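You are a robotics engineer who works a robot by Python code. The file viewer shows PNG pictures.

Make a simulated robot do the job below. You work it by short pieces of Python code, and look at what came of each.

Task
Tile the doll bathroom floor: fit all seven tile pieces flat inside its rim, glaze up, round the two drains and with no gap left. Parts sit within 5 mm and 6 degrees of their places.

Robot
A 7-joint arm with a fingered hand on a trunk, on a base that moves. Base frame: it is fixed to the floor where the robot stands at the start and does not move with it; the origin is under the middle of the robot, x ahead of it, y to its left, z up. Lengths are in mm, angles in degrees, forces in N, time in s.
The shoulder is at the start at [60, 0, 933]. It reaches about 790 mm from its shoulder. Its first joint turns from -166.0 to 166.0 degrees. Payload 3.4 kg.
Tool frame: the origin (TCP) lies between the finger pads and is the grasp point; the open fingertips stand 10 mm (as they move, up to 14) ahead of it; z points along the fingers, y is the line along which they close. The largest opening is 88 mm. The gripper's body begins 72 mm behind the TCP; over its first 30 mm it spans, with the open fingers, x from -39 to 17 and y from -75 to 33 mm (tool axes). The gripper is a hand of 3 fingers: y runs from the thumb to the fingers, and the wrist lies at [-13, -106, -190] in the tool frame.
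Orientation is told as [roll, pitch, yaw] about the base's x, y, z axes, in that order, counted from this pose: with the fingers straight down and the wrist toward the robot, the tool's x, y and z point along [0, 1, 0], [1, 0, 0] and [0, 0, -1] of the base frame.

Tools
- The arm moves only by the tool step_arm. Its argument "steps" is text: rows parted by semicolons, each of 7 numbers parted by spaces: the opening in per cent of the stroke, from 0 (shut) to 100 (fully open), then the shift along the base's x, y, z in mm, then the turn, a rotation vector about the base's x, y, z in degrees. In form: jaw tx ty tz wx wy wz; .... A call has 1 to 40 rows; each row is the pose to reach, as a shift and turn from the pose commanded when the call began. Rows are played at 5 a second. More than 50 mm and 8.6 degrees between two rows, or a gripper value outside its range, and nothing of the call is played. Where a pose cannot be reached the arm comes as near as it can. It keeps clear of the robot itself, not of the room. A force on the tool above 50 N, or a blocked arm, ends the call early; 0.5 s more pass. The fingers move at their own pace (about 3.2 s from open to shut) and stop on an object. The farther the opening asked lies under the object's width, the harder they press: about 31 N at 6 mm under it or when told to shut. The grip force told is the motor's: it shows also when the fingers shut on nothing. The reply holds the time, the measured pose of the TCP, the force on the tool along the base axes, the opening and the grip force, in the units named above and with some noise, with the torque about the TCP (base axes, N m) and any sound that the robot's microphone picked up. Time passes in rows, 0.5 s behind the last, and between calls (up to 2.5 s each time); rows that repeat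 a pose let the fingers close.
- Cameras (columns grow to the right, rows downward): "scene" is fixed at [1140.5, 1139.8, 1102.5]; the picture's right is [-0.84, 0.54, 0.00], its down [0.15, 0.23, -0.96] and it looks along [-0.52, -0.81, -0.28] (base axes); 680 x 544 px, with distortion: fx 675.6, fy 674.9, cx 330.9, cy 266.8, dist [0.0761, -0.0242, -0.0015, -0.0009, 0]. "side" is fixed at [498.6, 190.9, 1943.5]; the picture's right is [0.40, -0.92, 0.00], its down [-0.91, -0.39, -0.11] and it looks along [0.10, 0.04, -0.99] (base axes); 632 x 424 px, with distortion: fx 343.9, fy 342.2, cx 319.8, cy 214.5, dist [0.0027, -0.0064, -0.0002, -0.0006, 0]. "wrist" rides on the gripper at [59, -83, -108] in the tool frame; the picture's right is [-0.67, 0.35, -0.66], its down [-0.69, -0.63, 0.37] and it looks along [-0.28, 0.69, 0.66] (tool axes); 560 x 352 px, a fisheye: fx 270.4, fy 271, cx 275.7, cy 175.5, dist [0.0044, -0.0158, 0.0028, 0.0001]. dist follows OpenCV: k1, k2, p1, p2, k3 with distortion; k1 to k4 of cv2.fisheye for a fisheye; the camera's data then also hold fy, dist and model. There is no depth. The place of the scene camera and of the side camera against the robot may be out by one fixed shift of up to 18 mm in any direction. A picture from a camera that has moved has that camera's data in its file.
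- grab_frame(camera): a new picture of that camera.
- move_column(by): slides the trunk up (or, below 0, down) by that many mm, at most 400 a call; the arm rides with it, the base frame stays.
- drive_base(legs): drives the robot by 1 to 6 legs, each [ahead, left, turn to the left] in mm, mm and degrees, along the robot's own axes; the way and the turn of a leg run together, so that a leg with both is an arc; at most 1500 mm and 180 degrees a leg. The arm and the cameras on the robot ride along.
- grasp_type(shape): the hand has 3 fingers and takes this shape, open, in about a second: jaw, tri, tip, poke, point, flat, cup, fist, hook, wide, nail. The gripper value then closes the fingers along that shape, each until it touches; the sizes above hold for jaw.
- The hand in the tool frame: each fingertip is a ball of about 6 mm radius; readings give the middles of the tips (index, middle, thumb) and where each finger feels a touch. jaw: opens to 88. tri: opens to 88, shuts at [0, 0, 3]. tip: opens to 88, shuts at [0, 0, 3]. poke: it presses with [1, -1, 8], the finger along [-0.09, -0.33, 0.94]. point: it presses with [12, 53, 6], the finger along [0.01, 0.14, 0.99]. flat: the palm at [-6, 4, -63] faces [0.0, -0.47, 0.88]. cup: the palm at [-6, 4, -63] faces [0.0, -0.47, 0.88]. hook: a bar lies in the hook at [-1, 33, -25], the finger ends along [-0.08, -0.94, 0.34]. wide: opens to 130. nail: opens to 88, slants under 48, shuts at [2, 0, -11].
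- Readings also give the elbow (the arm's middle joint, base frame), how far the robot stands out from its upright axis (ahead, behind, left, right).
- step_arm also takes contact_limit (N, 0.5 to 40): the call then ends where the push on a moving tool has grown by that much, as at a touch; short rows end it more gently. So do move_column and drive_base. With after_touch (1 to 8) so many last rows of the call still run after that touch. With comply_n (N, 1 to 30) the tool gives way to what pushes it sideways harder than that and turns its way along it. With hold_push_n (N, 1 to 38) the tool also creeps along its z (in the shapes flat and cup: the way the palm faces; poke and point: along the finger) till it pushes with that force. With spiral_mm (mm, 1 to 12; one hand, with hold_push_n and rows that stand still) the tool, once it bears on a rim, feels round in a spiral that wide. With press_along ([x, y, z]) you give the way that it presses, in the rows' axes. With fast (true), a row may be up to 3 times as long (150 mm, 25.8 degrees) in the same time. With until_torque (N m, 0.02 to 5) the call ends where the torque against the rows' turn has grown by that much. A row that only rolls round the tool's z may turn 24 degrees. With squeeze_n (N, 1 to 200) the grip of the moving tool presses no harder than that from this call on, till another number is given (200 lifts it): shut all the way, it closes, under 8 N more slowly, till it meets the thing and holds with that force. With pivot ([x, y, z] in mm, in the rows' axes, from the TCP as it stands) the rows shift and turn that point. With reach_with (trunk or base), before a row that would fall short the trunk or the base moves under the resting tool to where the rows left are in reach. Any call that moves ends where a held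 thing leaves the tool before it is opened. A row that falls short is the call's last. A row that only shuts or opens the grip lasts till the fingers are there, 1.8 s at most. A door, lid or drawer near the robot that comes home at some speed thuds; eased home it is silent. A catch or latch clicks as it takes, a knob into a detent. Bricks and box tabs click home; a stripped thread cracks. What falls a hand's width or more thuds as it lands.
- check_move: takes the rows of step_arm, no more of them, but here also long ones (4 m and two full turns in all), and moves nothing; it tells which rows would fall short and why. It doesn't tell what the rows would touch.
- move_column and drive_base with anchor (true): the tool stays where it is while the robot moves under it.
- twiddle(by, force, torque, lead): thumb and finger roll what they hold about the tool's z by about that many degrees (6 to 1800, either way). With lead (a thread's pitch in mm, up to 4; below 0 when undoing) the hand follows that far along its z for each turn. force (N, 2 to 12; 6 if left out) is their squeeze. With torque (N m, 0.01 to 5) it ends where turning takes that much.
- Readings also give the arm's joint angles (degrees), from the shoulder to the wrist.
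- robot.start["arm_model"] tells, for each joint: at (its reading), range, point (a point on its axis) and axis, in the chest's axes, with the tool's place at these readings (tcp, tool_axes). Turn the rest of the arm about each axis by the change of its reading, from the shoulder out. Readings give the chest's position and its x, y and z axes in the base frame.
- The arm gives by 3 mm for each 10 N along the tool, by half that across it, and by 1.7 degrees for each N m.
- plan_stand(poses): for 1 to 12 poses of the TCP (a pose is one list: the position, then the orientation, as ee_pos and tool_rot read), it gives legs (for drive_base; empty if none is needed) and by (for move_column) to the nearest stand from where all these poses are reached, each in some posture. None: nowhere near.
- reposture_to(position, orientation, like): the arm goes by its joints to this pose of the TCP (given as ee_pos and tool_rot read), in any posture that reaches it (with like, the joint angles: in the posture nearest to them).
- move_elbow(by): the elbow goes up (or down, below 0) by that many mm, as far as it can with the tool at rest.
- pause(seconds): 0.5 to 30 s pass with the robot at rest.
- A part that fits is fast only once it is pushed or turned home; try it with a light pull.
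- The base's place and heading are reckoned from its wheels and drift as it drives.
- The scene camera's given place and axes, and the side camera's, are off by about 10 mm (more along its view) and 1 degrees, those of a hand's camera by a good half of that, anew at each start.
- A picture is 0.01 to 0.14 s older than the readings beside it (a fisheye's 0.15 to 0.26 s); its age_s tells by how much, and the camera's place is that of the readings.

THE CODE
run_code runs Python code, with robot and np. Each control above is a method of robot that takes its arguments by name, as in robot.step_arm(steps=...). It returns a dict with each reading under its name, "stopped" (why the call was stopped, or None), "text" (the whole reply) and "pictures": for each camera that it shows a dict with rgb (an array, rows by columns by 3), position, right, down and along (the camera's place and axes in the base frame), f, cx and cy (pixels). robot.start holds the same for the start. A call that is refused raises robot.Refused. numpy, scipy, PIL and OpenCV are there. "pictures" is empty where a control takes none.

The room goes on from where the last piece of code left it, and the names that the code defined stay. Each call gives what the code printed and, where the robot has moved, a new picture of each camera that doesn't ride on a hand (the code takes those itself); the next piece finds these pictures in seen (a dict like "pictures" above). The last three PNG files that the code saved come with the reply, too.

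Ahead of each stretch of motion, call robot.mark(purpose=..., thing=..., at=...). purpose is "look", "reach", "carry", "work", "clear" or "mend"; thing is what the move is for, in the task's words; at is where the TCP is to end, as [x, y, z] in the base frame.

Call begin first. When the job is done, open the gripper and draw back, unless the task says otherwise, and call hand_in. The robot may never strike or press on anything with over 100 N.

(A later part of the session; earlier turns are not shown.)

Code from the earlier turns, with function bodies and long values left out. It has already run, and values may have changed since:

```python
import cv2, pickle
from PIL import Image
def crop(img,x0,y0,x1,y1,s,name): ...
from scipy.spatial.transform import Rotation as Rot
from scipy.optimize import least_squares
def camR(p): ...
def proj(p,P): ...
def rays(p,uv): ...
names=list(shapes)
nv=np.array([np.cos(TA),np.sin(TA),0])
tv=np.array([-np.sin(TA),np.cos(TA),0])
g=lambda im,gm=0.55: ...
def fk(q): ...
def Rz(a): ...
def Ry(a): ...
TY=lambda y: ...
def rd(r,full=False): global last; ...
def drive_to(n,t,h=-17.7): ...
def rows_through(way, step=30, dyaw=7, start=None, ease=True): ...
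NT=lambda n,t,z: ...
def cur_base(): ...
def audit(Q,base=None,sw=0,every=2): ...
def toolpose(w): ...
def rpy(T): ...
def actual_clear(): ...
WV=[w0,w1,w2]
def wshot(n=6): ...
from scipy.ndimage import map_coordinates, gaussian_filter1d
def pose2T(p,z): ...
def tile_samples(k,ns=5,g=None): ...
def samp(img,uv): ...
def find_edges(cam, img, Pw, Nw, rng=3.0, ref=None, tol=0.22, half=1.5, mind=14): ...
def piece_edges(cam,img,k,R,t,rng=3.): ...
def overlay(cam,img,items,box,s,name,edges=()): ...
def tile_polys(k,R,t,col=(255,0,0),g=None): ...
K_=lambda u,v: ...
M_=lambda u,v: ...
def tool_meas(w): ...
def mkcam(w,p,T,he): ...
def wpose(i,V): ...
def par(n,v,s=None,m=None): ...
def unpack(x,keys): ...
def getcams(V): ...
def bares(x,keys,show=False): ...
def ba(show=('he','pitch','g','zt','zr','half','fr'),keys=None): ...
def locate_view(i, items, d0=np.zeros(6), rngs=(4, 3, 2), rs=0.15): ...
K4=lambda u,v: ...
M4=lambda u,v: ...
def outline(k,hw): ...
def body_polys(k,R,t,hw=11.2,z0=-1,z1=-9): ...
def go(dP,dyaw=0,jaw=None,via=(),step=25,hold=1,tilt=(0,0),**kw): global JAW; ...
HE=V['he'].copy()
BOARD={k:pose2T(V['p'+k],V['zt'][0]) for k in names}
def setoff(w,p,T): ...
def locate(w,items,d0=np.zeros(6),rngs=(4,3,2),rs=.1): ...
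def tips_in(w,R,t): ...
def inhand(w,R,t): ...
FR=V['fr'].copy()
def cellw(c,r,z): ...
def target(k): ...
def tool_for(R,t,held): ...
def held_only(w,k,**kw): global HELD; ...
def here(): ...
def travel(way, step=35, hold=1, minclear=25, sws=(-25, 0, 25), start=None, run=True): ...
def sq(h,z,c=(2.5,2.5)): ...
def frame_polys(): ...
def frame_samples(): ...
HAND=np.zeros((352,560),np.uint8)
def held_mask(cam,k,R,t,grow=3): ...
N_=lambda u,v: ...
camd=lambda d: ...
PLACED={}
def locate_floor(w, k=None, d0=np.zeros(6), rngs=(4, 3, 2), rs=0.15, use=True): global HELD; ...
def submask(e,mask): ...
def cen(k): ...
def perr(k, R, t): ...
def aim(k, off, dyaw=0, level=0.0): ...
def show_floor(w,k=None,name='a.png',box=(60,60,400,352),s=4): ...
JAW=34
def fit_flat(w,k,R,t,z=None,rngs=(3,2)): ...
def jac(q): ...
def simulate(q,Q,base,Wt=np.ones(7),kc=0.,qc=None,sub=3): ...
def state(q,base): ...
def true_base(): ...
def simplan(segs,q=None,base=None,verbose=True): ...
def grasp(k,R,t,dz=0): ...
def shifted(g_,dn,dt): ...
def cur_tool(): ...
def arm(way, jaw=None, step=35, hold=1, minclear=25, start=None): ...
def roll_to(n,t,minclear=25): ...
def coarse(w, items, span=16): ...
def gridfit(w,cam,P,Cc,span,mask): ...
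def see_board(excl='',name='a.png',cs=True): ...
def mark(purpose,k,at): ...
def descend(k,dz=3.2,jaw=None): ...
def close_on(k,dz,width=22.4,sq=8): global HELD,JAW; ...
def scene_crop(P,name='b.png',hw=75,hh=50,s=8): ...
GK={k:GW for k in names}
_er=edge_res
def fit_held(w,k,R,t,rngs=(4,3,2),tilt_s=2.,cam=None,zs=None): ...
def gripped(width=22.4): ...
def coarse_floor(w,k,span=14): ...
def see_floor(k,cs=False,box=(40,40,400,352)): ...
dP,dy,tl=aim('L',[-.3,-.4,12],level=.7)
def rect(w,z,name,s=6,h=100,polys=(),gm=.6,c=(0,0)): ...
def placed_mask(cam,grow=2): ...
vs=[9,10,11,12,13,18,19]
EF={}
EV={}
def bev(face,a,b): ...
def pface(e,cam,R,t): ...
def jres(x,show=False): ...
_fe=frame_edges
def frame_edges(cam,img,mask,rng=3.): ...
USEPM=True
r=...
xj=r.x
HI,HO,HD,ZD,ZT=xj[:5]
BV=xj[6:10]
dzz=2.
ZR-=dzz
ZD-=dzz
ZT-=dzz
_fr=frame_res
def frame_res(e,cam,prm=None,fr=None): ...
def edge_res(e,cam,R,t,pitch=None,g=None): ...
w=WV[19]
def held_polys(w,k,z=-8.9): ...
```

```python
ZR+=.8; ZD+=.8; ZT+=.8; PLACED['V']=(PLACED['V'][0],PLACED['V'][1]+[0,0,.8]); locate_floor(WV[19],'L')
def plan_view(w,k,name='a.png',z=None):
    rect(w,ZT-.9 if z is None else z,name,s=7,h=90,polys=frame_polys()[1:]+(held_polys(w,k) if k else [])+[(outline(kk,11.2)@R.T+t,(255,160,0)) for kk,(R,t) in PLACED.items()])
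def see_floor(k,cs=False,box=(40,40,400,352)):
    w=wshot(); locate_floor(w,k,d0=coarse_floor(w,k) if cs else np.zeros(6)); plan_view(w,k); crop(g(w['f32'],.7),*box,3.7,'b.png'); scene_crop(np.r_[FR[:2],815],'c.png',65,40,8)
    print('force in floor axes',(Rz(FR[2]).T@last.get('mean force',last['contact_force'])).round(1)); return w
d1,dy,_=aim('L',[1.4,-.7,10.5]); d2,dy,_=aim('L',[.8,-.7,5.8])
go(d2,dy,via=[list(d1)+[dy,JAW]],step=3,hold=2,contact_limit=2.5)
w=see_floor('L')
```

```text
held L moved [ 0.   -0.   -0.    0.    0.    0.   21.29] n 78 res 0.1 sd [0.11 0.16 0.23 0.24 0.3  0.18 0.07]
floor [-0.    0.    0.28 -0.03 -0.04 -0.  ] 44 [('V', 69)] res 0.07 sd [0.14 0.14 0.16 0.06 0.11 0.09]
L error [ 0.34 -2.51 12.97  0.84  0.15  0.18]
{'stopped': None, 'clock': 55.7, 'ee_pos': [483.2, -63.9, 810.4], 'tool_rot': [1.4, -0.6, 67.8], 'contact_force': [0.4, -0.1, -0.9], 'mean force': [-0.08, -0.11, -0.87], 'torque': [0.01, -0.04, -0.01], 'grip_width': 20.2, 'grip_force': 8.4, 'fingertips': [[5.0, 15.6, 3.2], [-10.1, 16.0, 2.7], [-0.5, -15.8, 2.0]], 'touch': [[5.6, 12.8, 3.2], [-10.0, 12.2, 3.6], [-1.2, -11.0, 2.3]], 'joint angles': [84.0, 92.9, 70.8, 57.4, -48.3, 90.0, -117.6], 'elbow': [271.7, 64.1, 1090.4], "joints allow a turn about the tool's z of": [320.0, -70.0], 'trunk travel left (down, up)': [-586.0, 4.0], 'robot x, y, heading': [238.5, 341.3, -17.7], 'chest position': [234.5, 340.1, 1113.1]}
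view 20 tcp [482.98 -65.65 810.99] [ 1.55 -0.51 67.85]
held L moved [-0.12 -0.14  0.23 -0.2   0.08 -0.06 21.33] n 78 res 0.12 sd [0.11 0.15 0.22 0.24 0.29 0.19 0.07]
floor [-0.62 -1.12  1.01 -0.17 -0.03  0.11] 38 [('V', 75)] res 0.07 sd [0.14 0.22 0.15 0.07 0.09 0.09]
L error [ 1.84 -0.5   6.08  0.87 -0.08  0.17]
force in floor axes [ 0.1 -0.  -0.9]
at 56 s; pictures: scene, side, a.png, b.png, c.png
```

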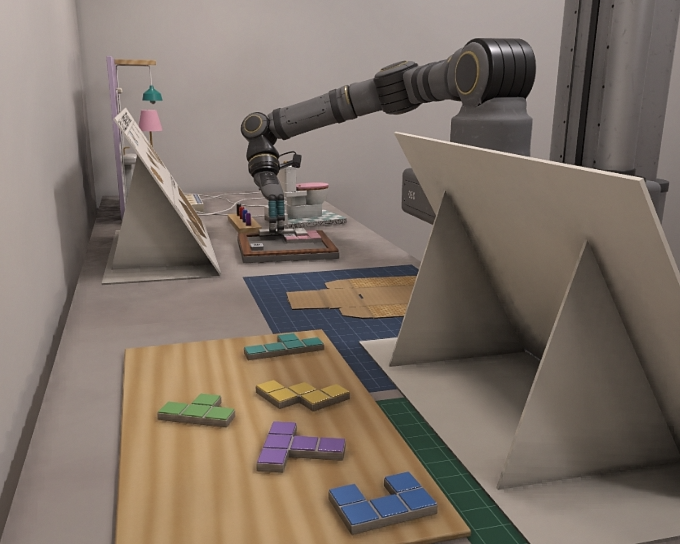

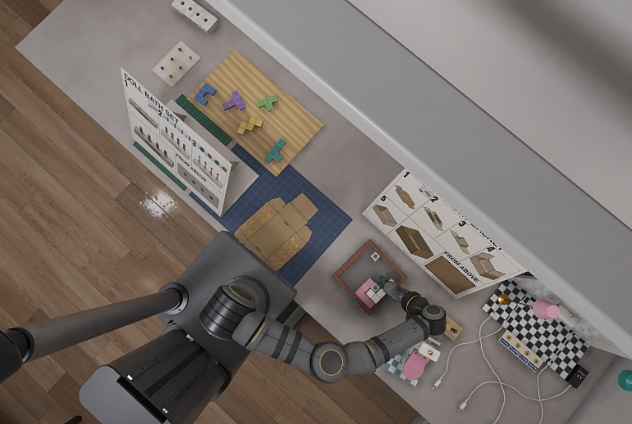

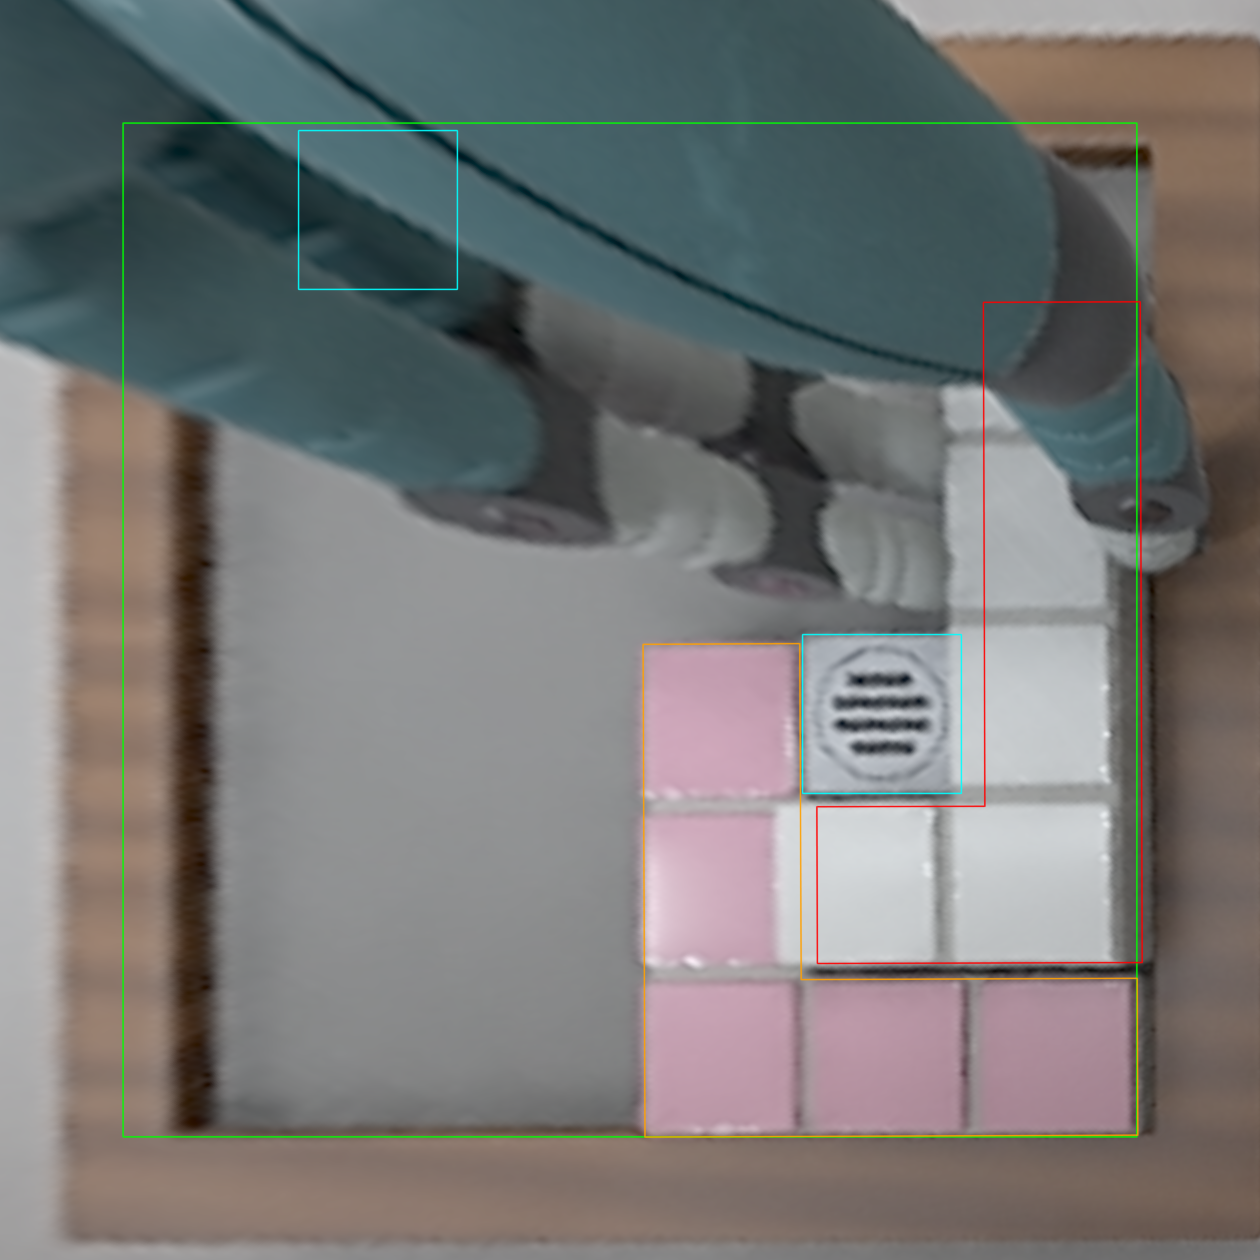

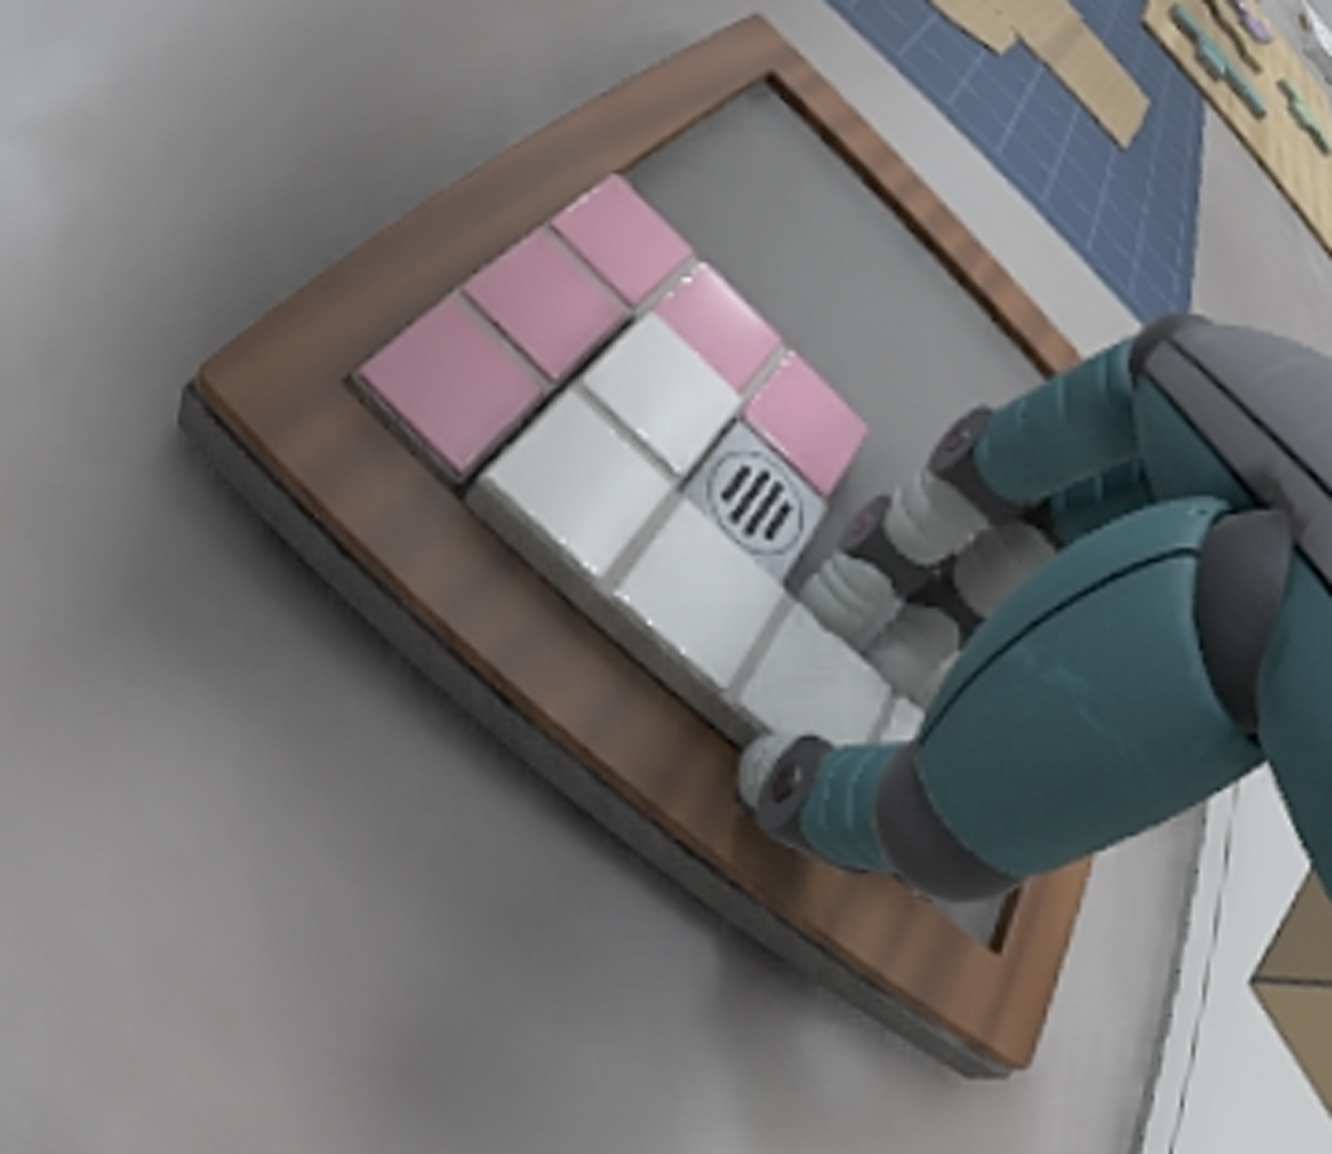

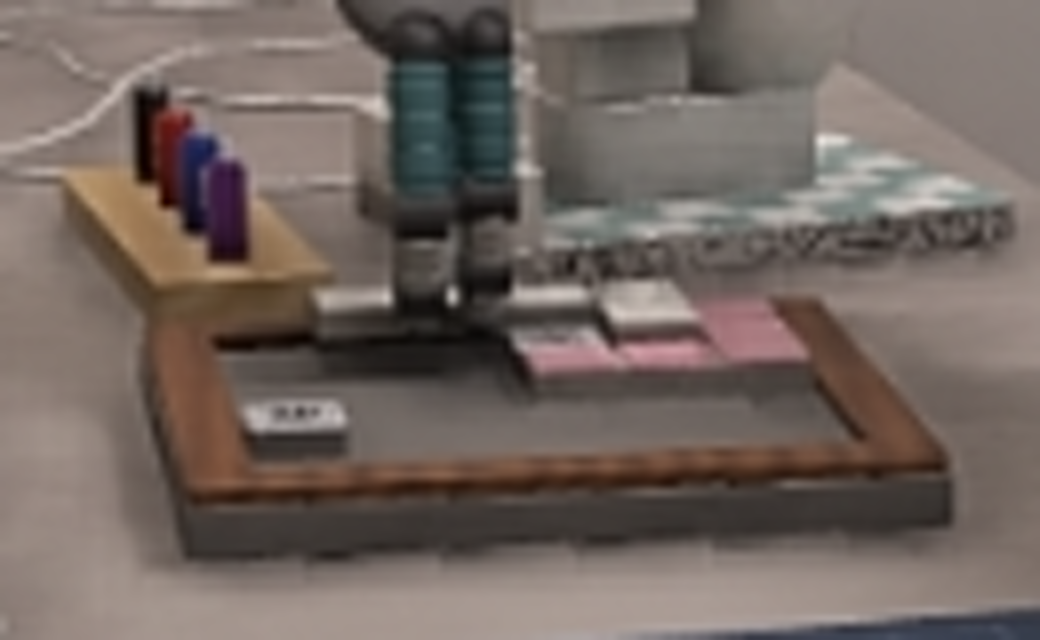

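```python
d1,dy,_=aim('L',[0,-1,5.5]); d2,dy,_=aim('L',[0,-1,1.4])
go(d2,0,via=[list(d1)+[0,JAW]],step=2,hold=2,contact_limit=2.5)
w=see_floor('L')
```

```text
{'stopped': "stopped in row 6: the force on the tool changed by as much as was asked; the commanded pose now lies on the row's line, as far along as the tool got", 'clock': 57.5, 'ee_pos': [482.9, -63.6, 808.6], 'tool_rot': [1.4, -0.6, 67.8], 'contact_force': [-0.3, -0.1, 1.0], 'torque': [-0.06, 0.0, 0.0], 'grip_width': 20.0, 'grip_force': 7.7, 'fingertips': [[5.0, 15.6, 3.2], [-10.1, 16.0, 2.7], [-0.5, -15.8, 2.0]], 'touch': [[5.2, 12.0, 2.4], [-10.0, 11.7, 3.2], [0.2, -12.2, 3.4]], 'joint angles': [84.2, 93.0, 70.6, 57.8, -48.3, 89.6, -117.5], 'elbow': [273.3, 60.7, 1089.8], "joints allow a turn about the tool's z of": [320.0, -70.0], 'trunk travel left (down, up)': [-587.0, 3.0], 'robot x, y, heading': [238.5, 341.3, -17.7], 'chest position': [234.5, 340.2, 1113.0], 'stopped in row 6': "the force on the tool changed by as much as was asked; the commanded pose now lies on the row's line, as far along as the tool got"}
view 21 tcp [482.62 -63.28 809.41] [ 1.46 -0.47 67.93]
held L moved [ 0.1  -0.   -0.11 -0.07 -0.09  0.21 21.34] n 78 res 0.11 sd [0.11 0.16 0.22 0.24 0.3  0.19 0.07]
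floor [ 0.3   0.6  -0.17 -0.22  0.01 -0.04] 37 [('V', 78)] res 0.09 sd [0.14 0.22 0.15 0.07 0.09 0.09]
L error [ 0.04 -1.18  3.06  1.02 -0.2   0.39]
force in floor axes [ 0.2 -0.2  1. ]
at 58 s; pictures: scene, side, a.png, b.png, c.png
```

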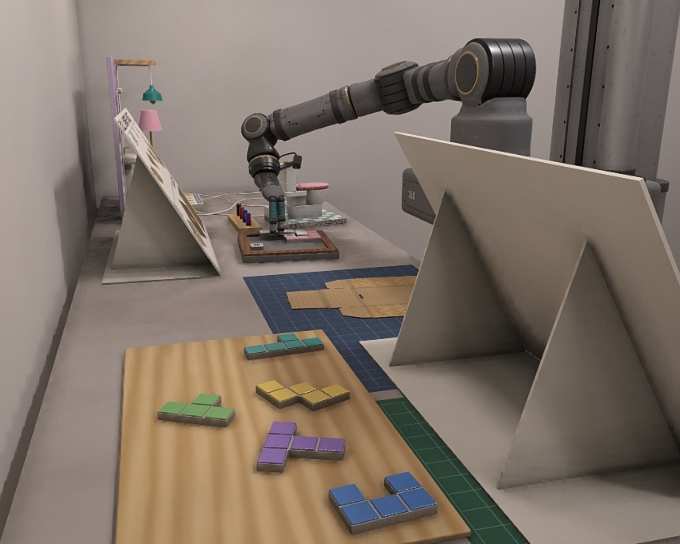

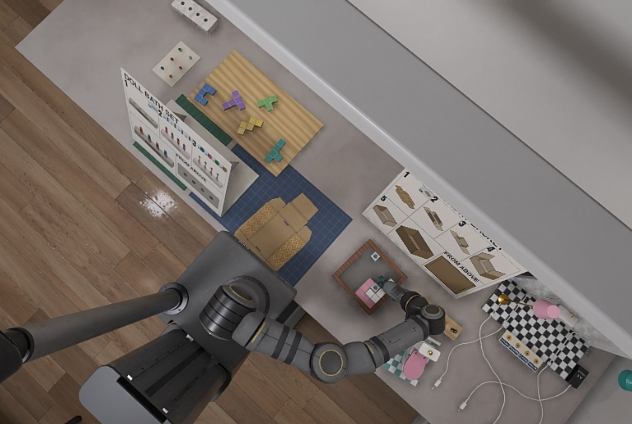

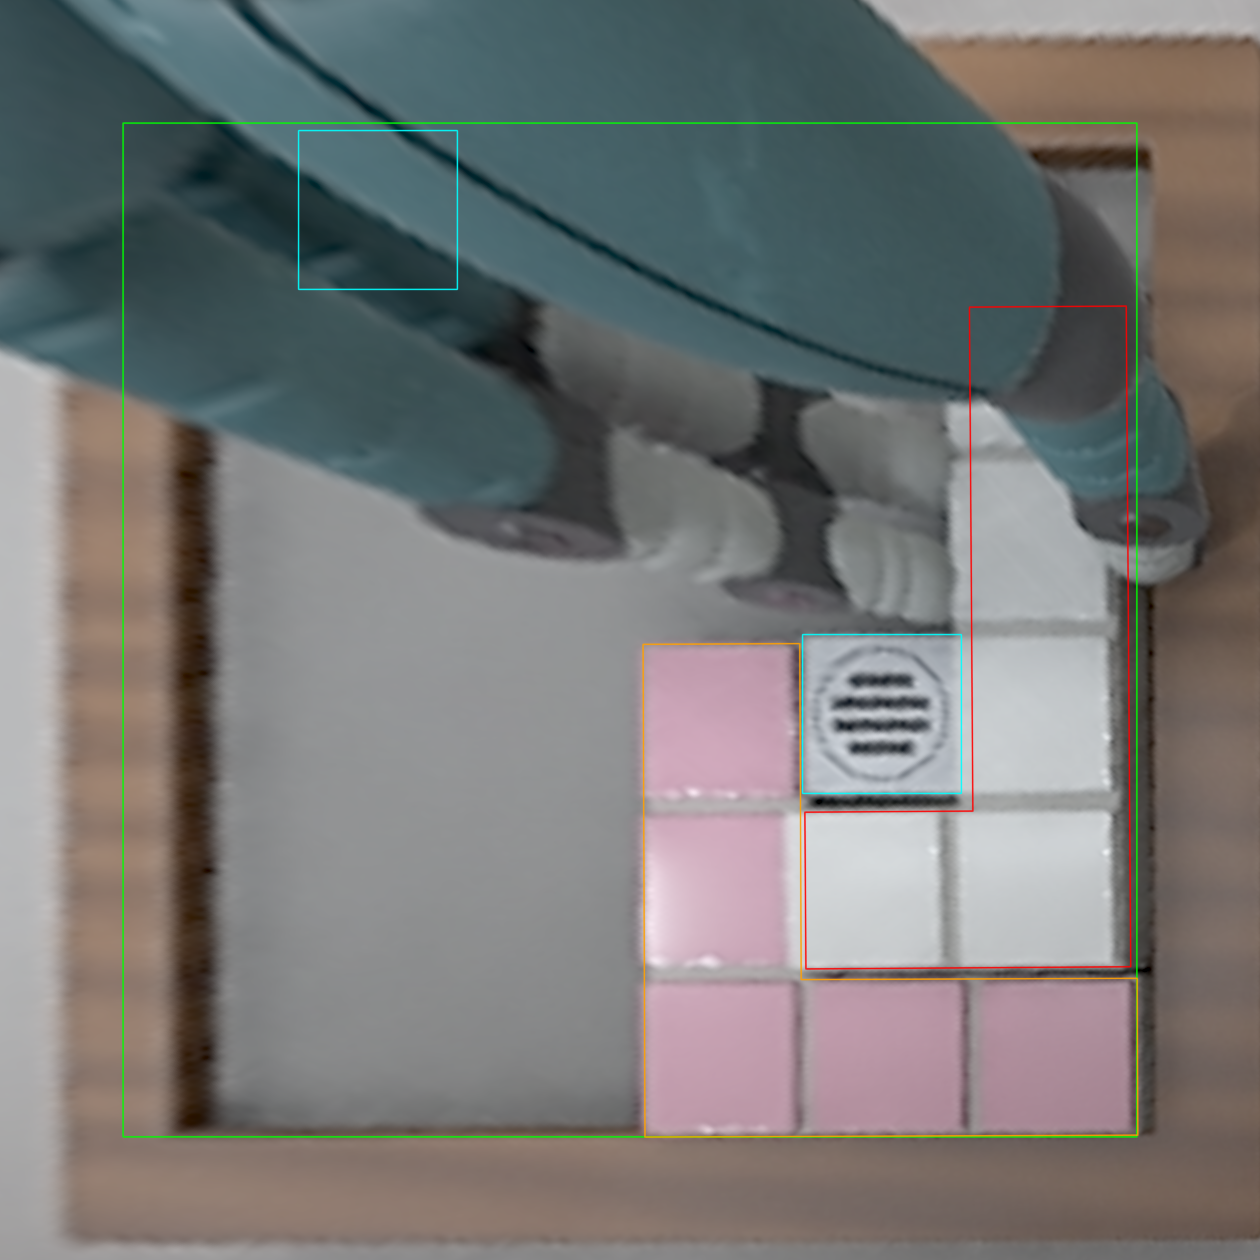

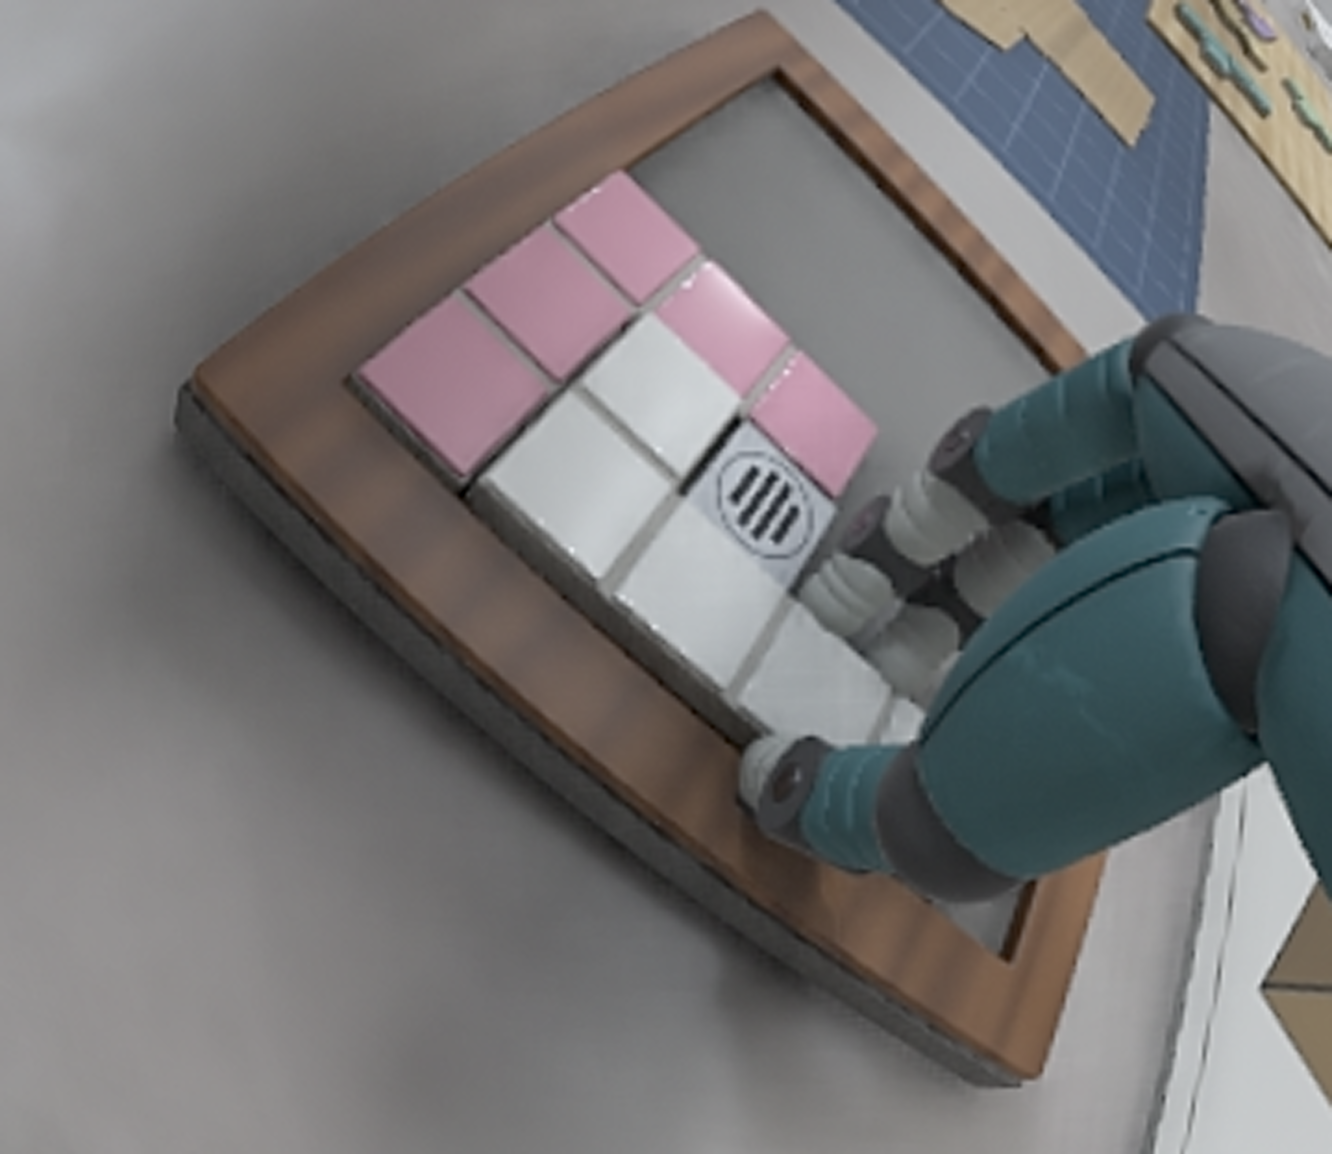

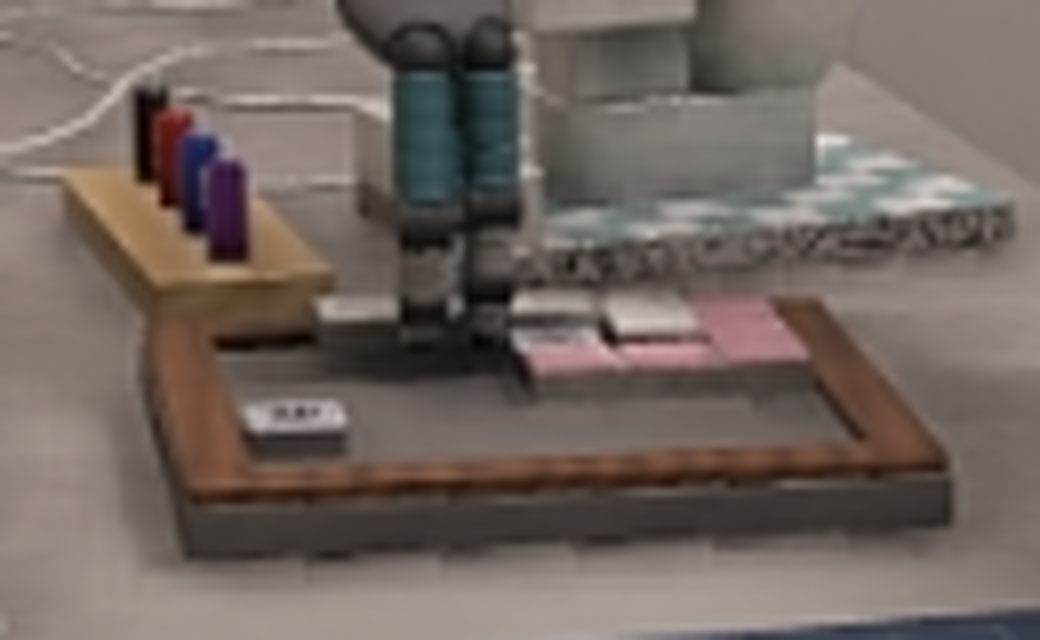

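```python
def release(k,jaw,up=60,pre=(0,0,0)):
    global JAW
    p,_=cur_tool(); mark('clear',k,p+[0,0,up]); b=np.array(pre,float)
    rows=[f"{jaw} {b[0]:.2f} {b[1]:.2f} {b[2]:.2f} 0 0 0"]*2+[f"{jaw} {b[0]:.2f} {b[1]:.2f} {z*up/63:.1f} 0 0 0" for z in (3,10,22,38,52,60,63)]
    r=rd(robot.step_arm(steps='; '.join(rows))); JAW=jaw
    w=wshot(); locate_floor(w); R,t=fit_held(w,k,*target(k)); print(k,'free fit',perr(k,R,t))
    PLACED[k]=fit_flat(w,k,R,t)
    for kk in PLACED:
        if kk!=k:
            try: fit_flat(w,kk,*PLACED[kk])
            except Exception as ex: print(kk,'unseen')
    plan_view(w,None); crop(g(w['f32'],.7),40,40,400,352,3.7,'b.png'); scene_crop(np.r_[FR[:2],815],'c.png',65,40,8); return w
w=release('L',34)
```

```text
{'stopped': None, 'clock': 60.4, 'ee_pos': [483.5, -62.7, 867.5], 'tool_rot': [1.4, -0.6, 67.8], 'contact_force': [0.1, -0.2, 0.3], 'torque': [-0.01, 0.06, 0.01], 'grip_width': 29.3, 'grip_force': 0.2, 'fingertips': [[4.9, 21.0, 3.0], [-8.2, 20.1, 3.2], [-0.3, -22.1, 2.8]], 'joint angles': [86.7, 86.1, 73.0, 63.0, -44.3, 92.8, -113.6], 'elbow': [259.8, 62.4, 1121.4], "joints allow a turn about the tool's z of": [320.0, -70.0], 'trunk travel left (down, up)': [-587.0, 3.0], 'robot x, y, heading': [238.5, 341.3, -17.7], 'chest position': [234.5, 340.1, 1113.1]}
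view 22 tcp [483.92 -64.84 868.7 ] [ 1.53 -0.37 67.84]
floor [-1.36  0.74 -0.1  -0.06 -0.12 -0.05] 64 [('V', 100)] res 0.09 sd [0.21 0.12 0.23 0.08 0.13 0.08]
held L moved [ 0.12  0.16 -0.36  0.31 -0.3   0.67 21.02] n 91 res 0.23 sd [0.13 0.17 0.4  0.49 0.57 0.21 0.1 ]
L free fit [-0.2   0.05 -0.36  0.16  0.4   0.67]
L flat: moved [-0.11 -0.1   0.07] n 80 res 0.35 error [-0.06 -0.01  0.    0.    0.    0.73]
V flat: moved [ 0.04 -0.14 -0.09] n 100 res 0.2 error [ 1.36 -1.05  0.    0.    0.    0.14]
at 60 s; pictures: scene, side, a.png, b.png, c.png
```

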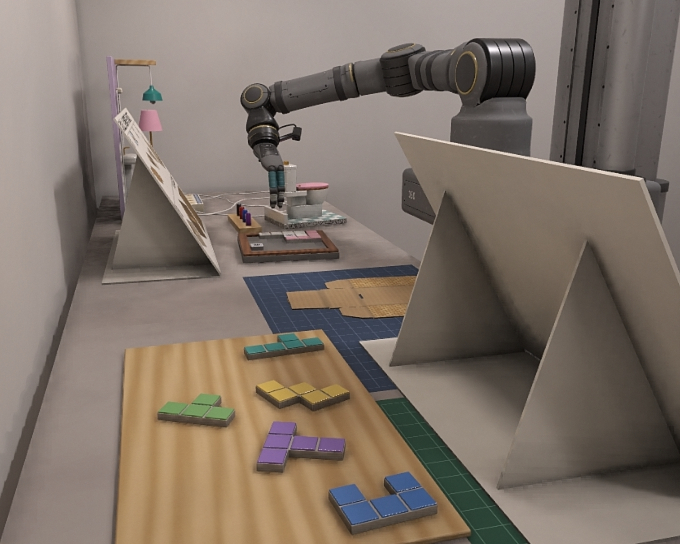

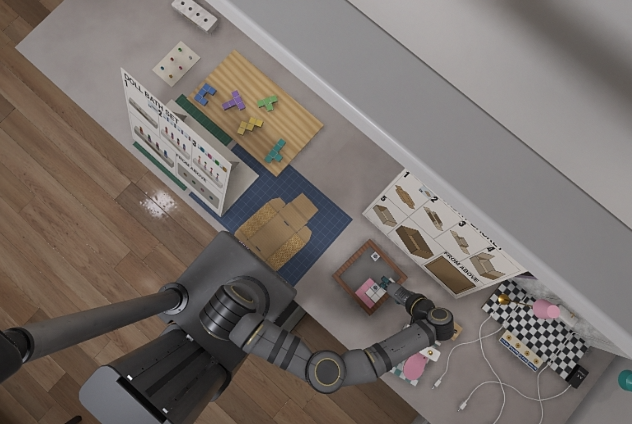

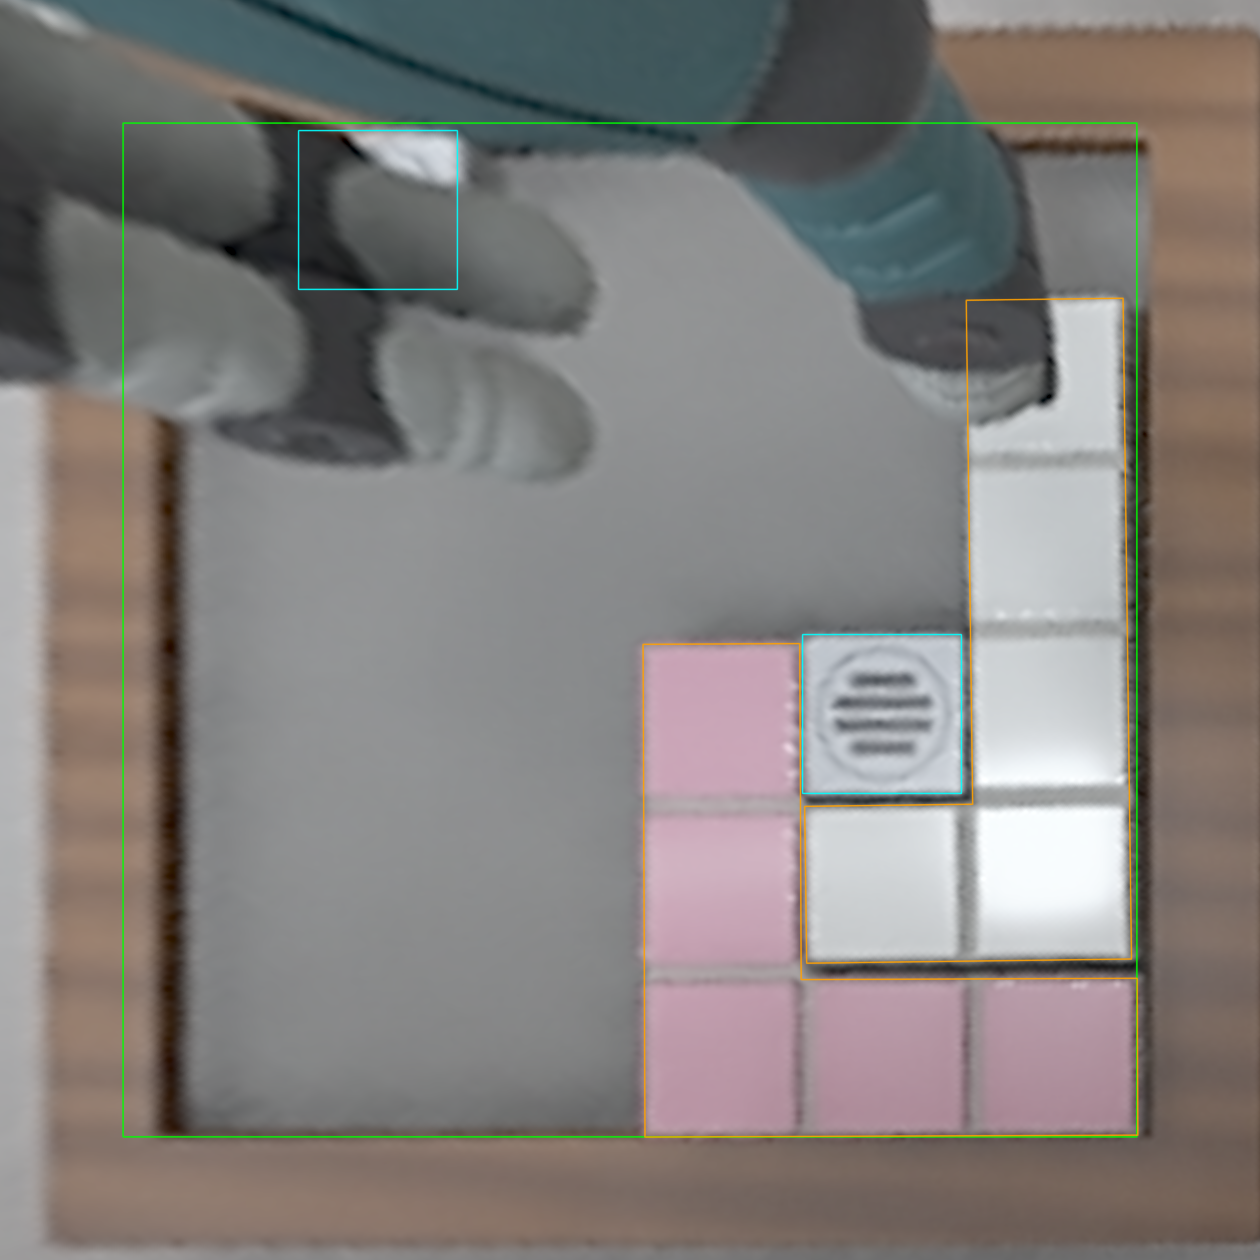

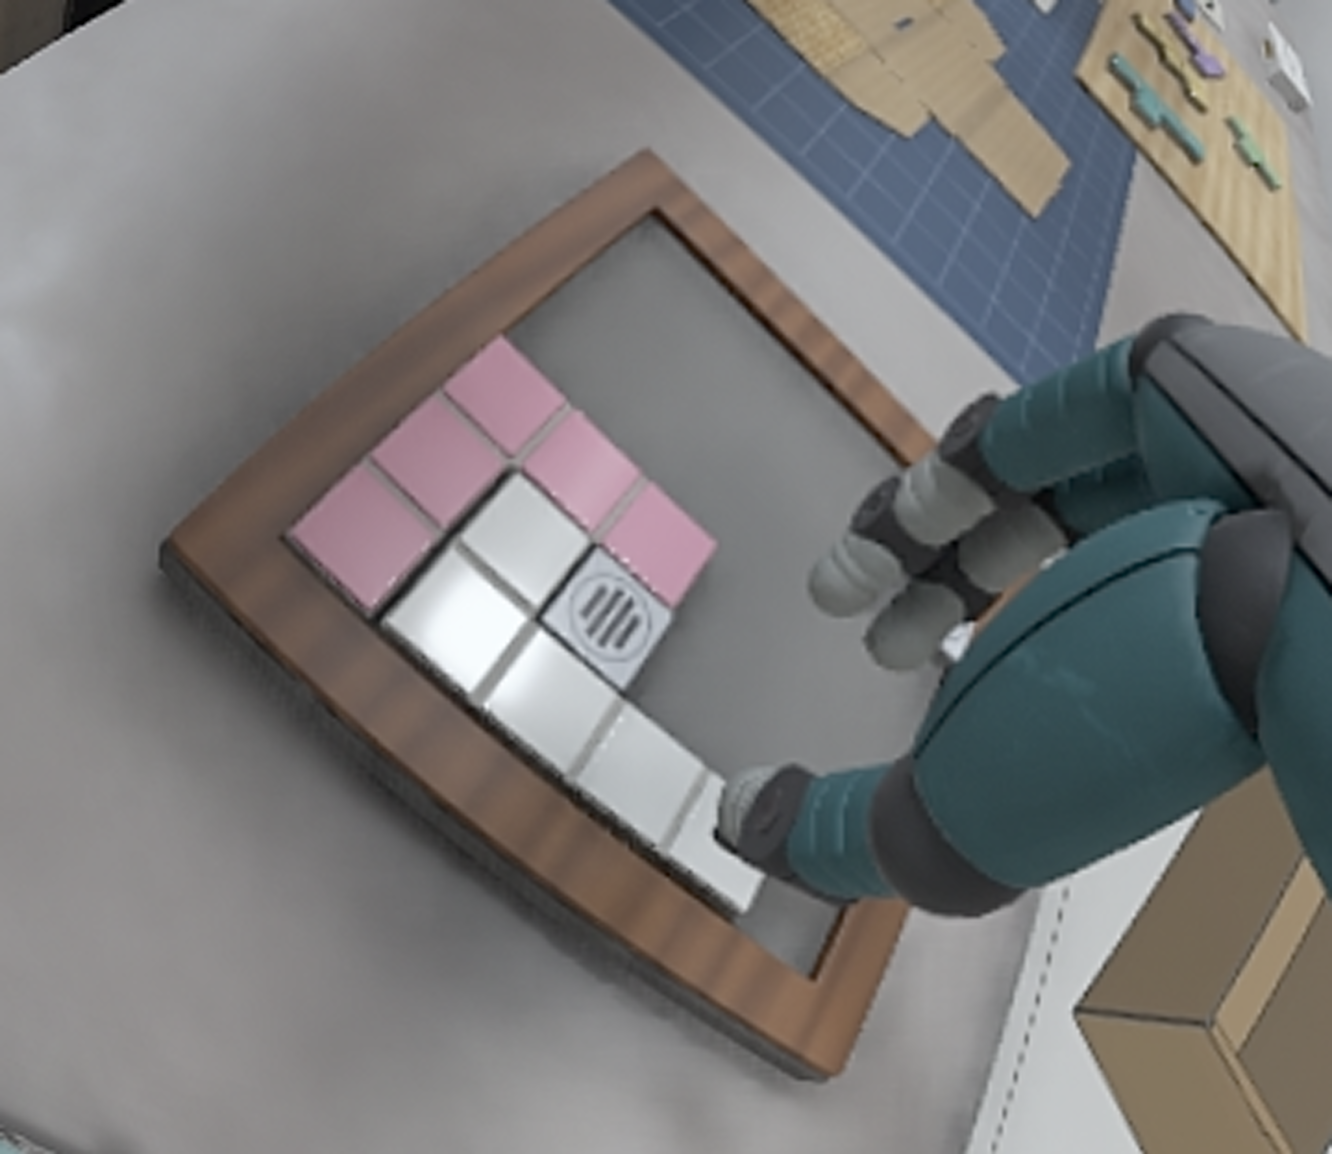

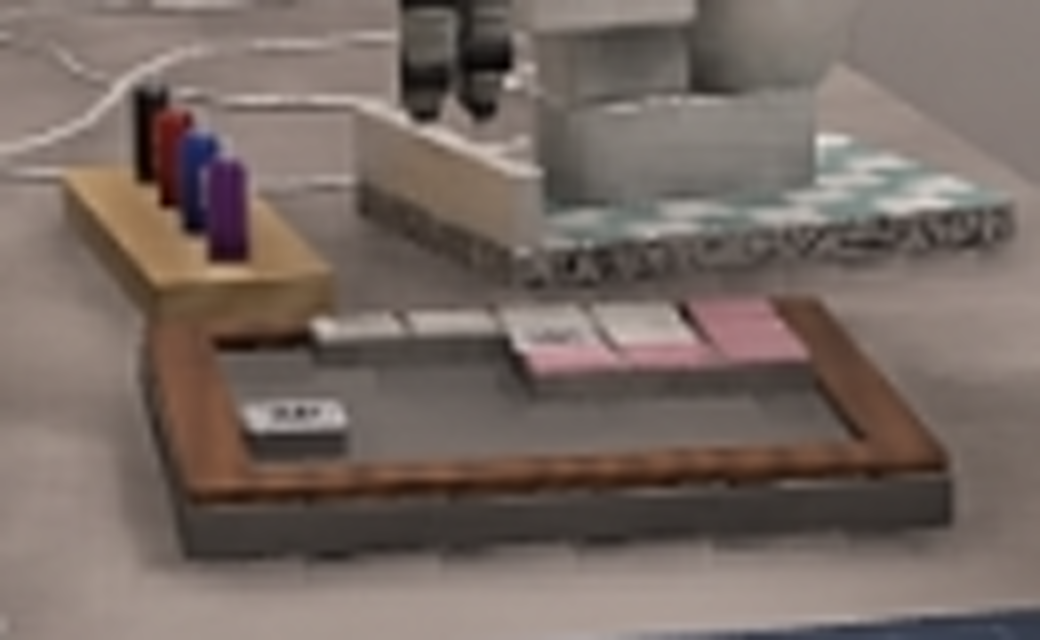

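```python
def swivel(q,base,sw):
    q=np.array(q,float); out=[q.copy()]; p0,R0_,_=fk(q)
    for i in range(300):
        s0=state(q,base)['sw']
        if abs(s0-sw)<.7: break
        p,R,Jm=jac(q); nvec=np.linalg.svd(Jm)[2][-1]
        if (state(q+nvec*.5,base)['sw']-s0)*(sw-s0)<0: nvec=-nvec
        q=q+nvec*1.5+np.degrees(np.linalg.pinv(Jm)@np.r_[(p0-p)/1000,Rot.from_matrix(R0_@R.T).as_rotvec()]); out.append(q.copy())
    return np.array(out)
b=true_base(); n0,t0=b[:2]@nv[:2],b[:2]@tv[:2]; print(n0,t0,b); k='U'
for tb in (680,760,840):
    print(tb); nb=125
    q,bb,_=simplan([('arm',[NT(540,380,885)+[72],shifted(grasp(k,*BOARD[k],75),n0-nb+15,t0-tb)])])
    simplan([('drive',(nb,tb)),('arm',[grasp(k,*BOARD[k],2)])],q,bb)
    for sw in (30,0):
        q2=swivel(q,bb,sw)[-1]; print(' elbow to',sw,'up by',round(state(q2,bb)['el'][2]-state(q,bb)['el'][2]),q2.round())
        a=shifted(grasp(k,*BOARD[k],80),15,-25); tf=250
        simplan([('drive',(nb,tb)),('arm',[grasp(k,*BOARD[k],2)]),('arm',[grasp(k,*BOARD[k],30),a]),('drive',(nb,tf)),('arm',[NT(490,330,875)+[115],grasp(k,*target(k),40)]),('arm',[grasp(k,*target(k),3)])],q2,bb)
```

```text
116.7901241372442 400.4898456711803 [ 233.02360631  346.02319068  -16.91490309 1113.1       ]
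680
  arm clear (77, 'easel', 29) sw 71 D 491 maxD 511 lim 25 dq 7 q [13.0, 82.0, 72.0, 77.0, -50.0, 46.0, -49.0]
  drive clear (42, 'easel', 6) sw 71 D 491 maxD 491 lim 36 dq 0 q [13.0, 82.0, 72.0, 77.0, -50.0, 46.0, -49.0]
  arm clear (7, 'easel', 6) sw 72 D 492 maxD 492 lim 29 dq 2 q [12.0, 89.0, 67.0, 77.0, -53.0, 39.0, -50.0]
 elbow to 30 up by 80 [ -4.  60.  35.  77.   9.  37. -81.]
  drive clear (72, 'easel', 29) sw 30 D 491 maxD 491 lim 58 dq 0 q [-4.0, 60.0, 35.0, 77.0, 9.0, 37.0, -81.0]
  arm clear (52, 'easel', 14) sw 34 D 492 maxD 492 lim 48 dq 3 q [-4.0, 70.0, 35.0, 77.0, 8.0, 30.0, -86.0]
  arm clear (56, 'easel', 14) sw 30 D 480 maxD 489 lim 50 dq 4 q [1.0, 58.0, 36.0, 81.0, 9.0, 38.0, -84.0]
  drive clear (77, 'easel', 29) sw 30 D 480 maxD 480 lim 60 dq 0 q [1.0, 58.0, 36.0, 81.0, 9.0, 38.0, -84.0]
  arm clear (110, 'easel2', 23) sw 26 D 352 maxD 474 lim 13 dq 6 q [44.0, 45.0, 38.0, 119.0, -28.0, 67.0, -159.0]
  arm clear (131, 'bottles', 29) sw 28 D 362 maxD 362 lim 13 dq 2 q [41.0, 51.0, 34.0, 116.0, -32.0, 63.0, -157.0]
 elbow to 0 up by 101 [ -27.   54.    0.   77.   51.   46. -104.]
  drive clear (72, 'easel', 29) sw 0 D 491 maxD 491 lim 64 dq 0 q [-27.0, 54.0, 0.0, 77.0, 51.0, 46.0, -104.0]
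  arm clear (46, 'easel', 15) sw 3 D 492 maxD 492 lim 55 dq 3 q [-25.0, 63.0, 4.0, 77.0, 54.0, 39.0, -112.0]
  arm clear (50, 'easel', 15) sw 0 D 480 maxD 489 lim 57 dq 4 q [-24.0, 51.0, 0.0, 81.0, 51.0, 47.0, -107.0]
  drive clear (77, 'easel', 29) sw 0 D 480 maxD 480 lim 65 dq 0 q [-24.0, 51.0, 0.0, 81.0, 51.0, 47.0, -107.0]
  arm clear (110, 'easel2', 23) sw -5 D 352 maxD 474 lim -14 dq 6 q [1.0, 37.0, -9.0, 119.0, 3.0, 61.0, -186.0]
  arm clear (131, 'bottles', 29) sw -6 D 362 maxD 362 lim -15 dq 2 q [2.0, 44.0, -8.0, 116.0, 4.0, 57.0, -187.0]
760
  arm clear (83, 'bottles', 28) sw 72 D 460 maxD 511 lim 25 dq 7 q [28.0, 81.0, 73.0, 88.0, -50.0, 47.0, -54.0]
  drive clear (48, 'easel', 8) sw 72 D 460 maxD 460 lim 37 dq 0 q [28.0, 81.0, 73.0, 88.0, -50.0, 47.0, -54.0]
  arm clear (11, 'easel', 8) sw 72 D 461 maxD 461 lim 30 dq 2 q [27.0, 88.0, 66.0, 88.0, -54.0, 40.0, -56.0]
 elbow to 30 up by 93 [ 10.  56.  38.  88.  10.  38. -90.]
  drive clear (74, 'easel', 29) sw 31 D 460 maxD 460 lim 59 dq 0 q [10.0, 56.0, 38.0, 88.0, 10.0, 38.0, -90.0]
  arm clear (56, 'strut', 29) sw 34 D 461 maxD 461 lim 52 dq 3 q [9.0, 66.0, 36.0, 88.0, 9.0, 30.0, -95.0]
  arm clear (59, 'strut', 29) sw 31 D 452 maxD 458 lim 54 dq 4 q [14.0, 54.0, 38.0, 90.0, 10.0, 39.0, -93.0]
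  drive clear (77, 'easel', 29) sw 31 D 452 maxD 452 lim 57 dq 0 q [14.0, 54.0, 38.0, 90.0, 10.0, 39.0, -93.0]
  arm clear (96, 'easel2', 23) sw 26 D 352 maxD 447 lim 13 dq 6 q [44.0, 45.0, 38.0, 119.0, -28.0, 67.0, -159.0]
  arm clear (131, 'bottles', 29) sw 27 D 362 maxD 362 lim 13 dq 2 q [41.0, 51.0, 34.0, 116.0, -32.0, 63.0, -158.0]
 elbow to 0 up by 117 [ -18.   48.    0.   88.   52.   48. -115.]
  drive clear (74, 'easel', 29) sw 0 D 460 maxD 460 lim 57 dq 0 q [-18.0, 48.0, 0.0, 88.0, 52.0, 48.0, -115.0]
  arm clear (55, 'easel', 15) sw 3 D 461 maxD 461 lim 48 dq 3 q [-16.0, 58.0, 3.0, 88.0, 57.0, 41.0, -124.0]
  arm clear (58, 'easel', 16) sw -0 D 452 maxD 458 lim 49 dq 4 q [-15.0, 46.0, -0.0, 90.0, 52.0, 49.0, -117.0]
  drive clear (77, 'easel', 29) sw -0 D 452 maxD 452 lim 55 dq 0 q [-15.0, 46.0, -0.0, 90.0, 52.0, 49.0, -117.0]
  arm clear (96, 'easel2', 23) sw -5 D 352 maxD 447 lim -14 dq 7 q [1.0, 37.0, -9.0, 119.0, 3.0, 61.0, -186.0]
  arm clear (131, 'bottles', 29) sw -6 D 362 maxD 362 lim -15 dq 2 q [2.0, 44.0, -8.0, 116.0, 4.0, 57.0, -187.0]
840
  arm clear (84, 'bottles', 28) sw 73 D 442 maxD 510 lim 26 dq 8 q [42.0, 81.0, 74.0, 94.0, -49.0, 50.0, -61.0]
  drive clear (40, 'easel', 8) sw 73 D 442 maxD 442 lim 37 dq 0 q [42.0, 81.0, 74.0, 94.0, -49.0, 50.0, -61.0]
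  arm clear (-2, 'easel', 8) sw 73 D 442 maxD 442 lim 30 dq 2 q [41.0, 88.0, 67.0, 94.0, -53.0, 43.0, -64.0]
 elbow to 30 up by 104 [ 22.  53.  39.  94.  11.  41. -99.]
  drive clear (75, 'easel', 29) sw 30 D 442 maxD 442 lim 53 dq 0 q [22.0, 53.0, 39.0, 94.0, 11.0, 41.0, -99.0]
  arm clear (53, 'easel', 15) sw 33 D 442 maxD 442 lim 53 dq 3 q [21.0, 63.0, 36.0, 94.0, 9.0, 33.0, -104.0]
  arm clear (57, 'easel', 15) sw 30 D 438 maxD 439 lim 51 dq 4 q [25.0, 52.0, 39.0, 95.0, 11.0, 43.0, -101.0]
  drive clear (77, 'easel', 29) sw 30 D 438 maxD 438 lim 52 dq 0 q [25.0, 52.0, 39.0, 95.0, 11.0, 43.0, -101.0]
  arm clear (81, 'easel2', 28) sw 26 D 352 maxD 434 lim 12 dq 5 q [44.0, 44.0, 37.0, 119.0, -28.0, 67.0, -160.0]
  arm clear (131, 'bottles', 29) sw 27 D 362 maxD 362 lim 13 dq 2 q [41.0, 51.0, 34.0, 116.0, -31.0, 63.0, -158.0]
 elbow to 0 up by 128 [  -8.   45.    0.   94.   50.   51. -123.]
  drive clear (75, 'easel', 29) sw 0 D 442 maxD 442 lim 49 dq 0 q [-8.0, 45.0, 0.0, 94.0, 50.0, 51.0, -123.0]
  arm clear (56, 'strut', 29) sw 3 D 442 maxD 442 lim 40 dq 3 q [-6.0, 55.0, 3.0, 94.0, 55.0, 44.0, -132.0]
  arm clear (59, 'strut', 29) sw -1 D 438 maxD 439 lim 41 dq 4 q [-5.0, 44.0, -1.0, 95.0, 49.0, 53.0, -125.0]
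  drive clear (77, 'easel', 29) sw -1 D 438 maxD 438 lim 47 dq 0 q [-5.0, 44.0, -1.0, 95.0, 49.0, 53.0, -125.0]
  arm clear (81, 'easel2', 28) sw -4 D 352 maxD 434 lim -13 dq 5 q [3.0, 37.0, -7.0, 119.0, 2.0, 61.0, -185.0]
  arm clear (131, 'bottles', 29) sw -4 D 362 maxD 362 lim -13 dq 2 q [3.0, 44.0, -6.0, 116.0, 3.0, 57.0, -185.0]
at 60 s; pictures: none, as the robot has not moved
```

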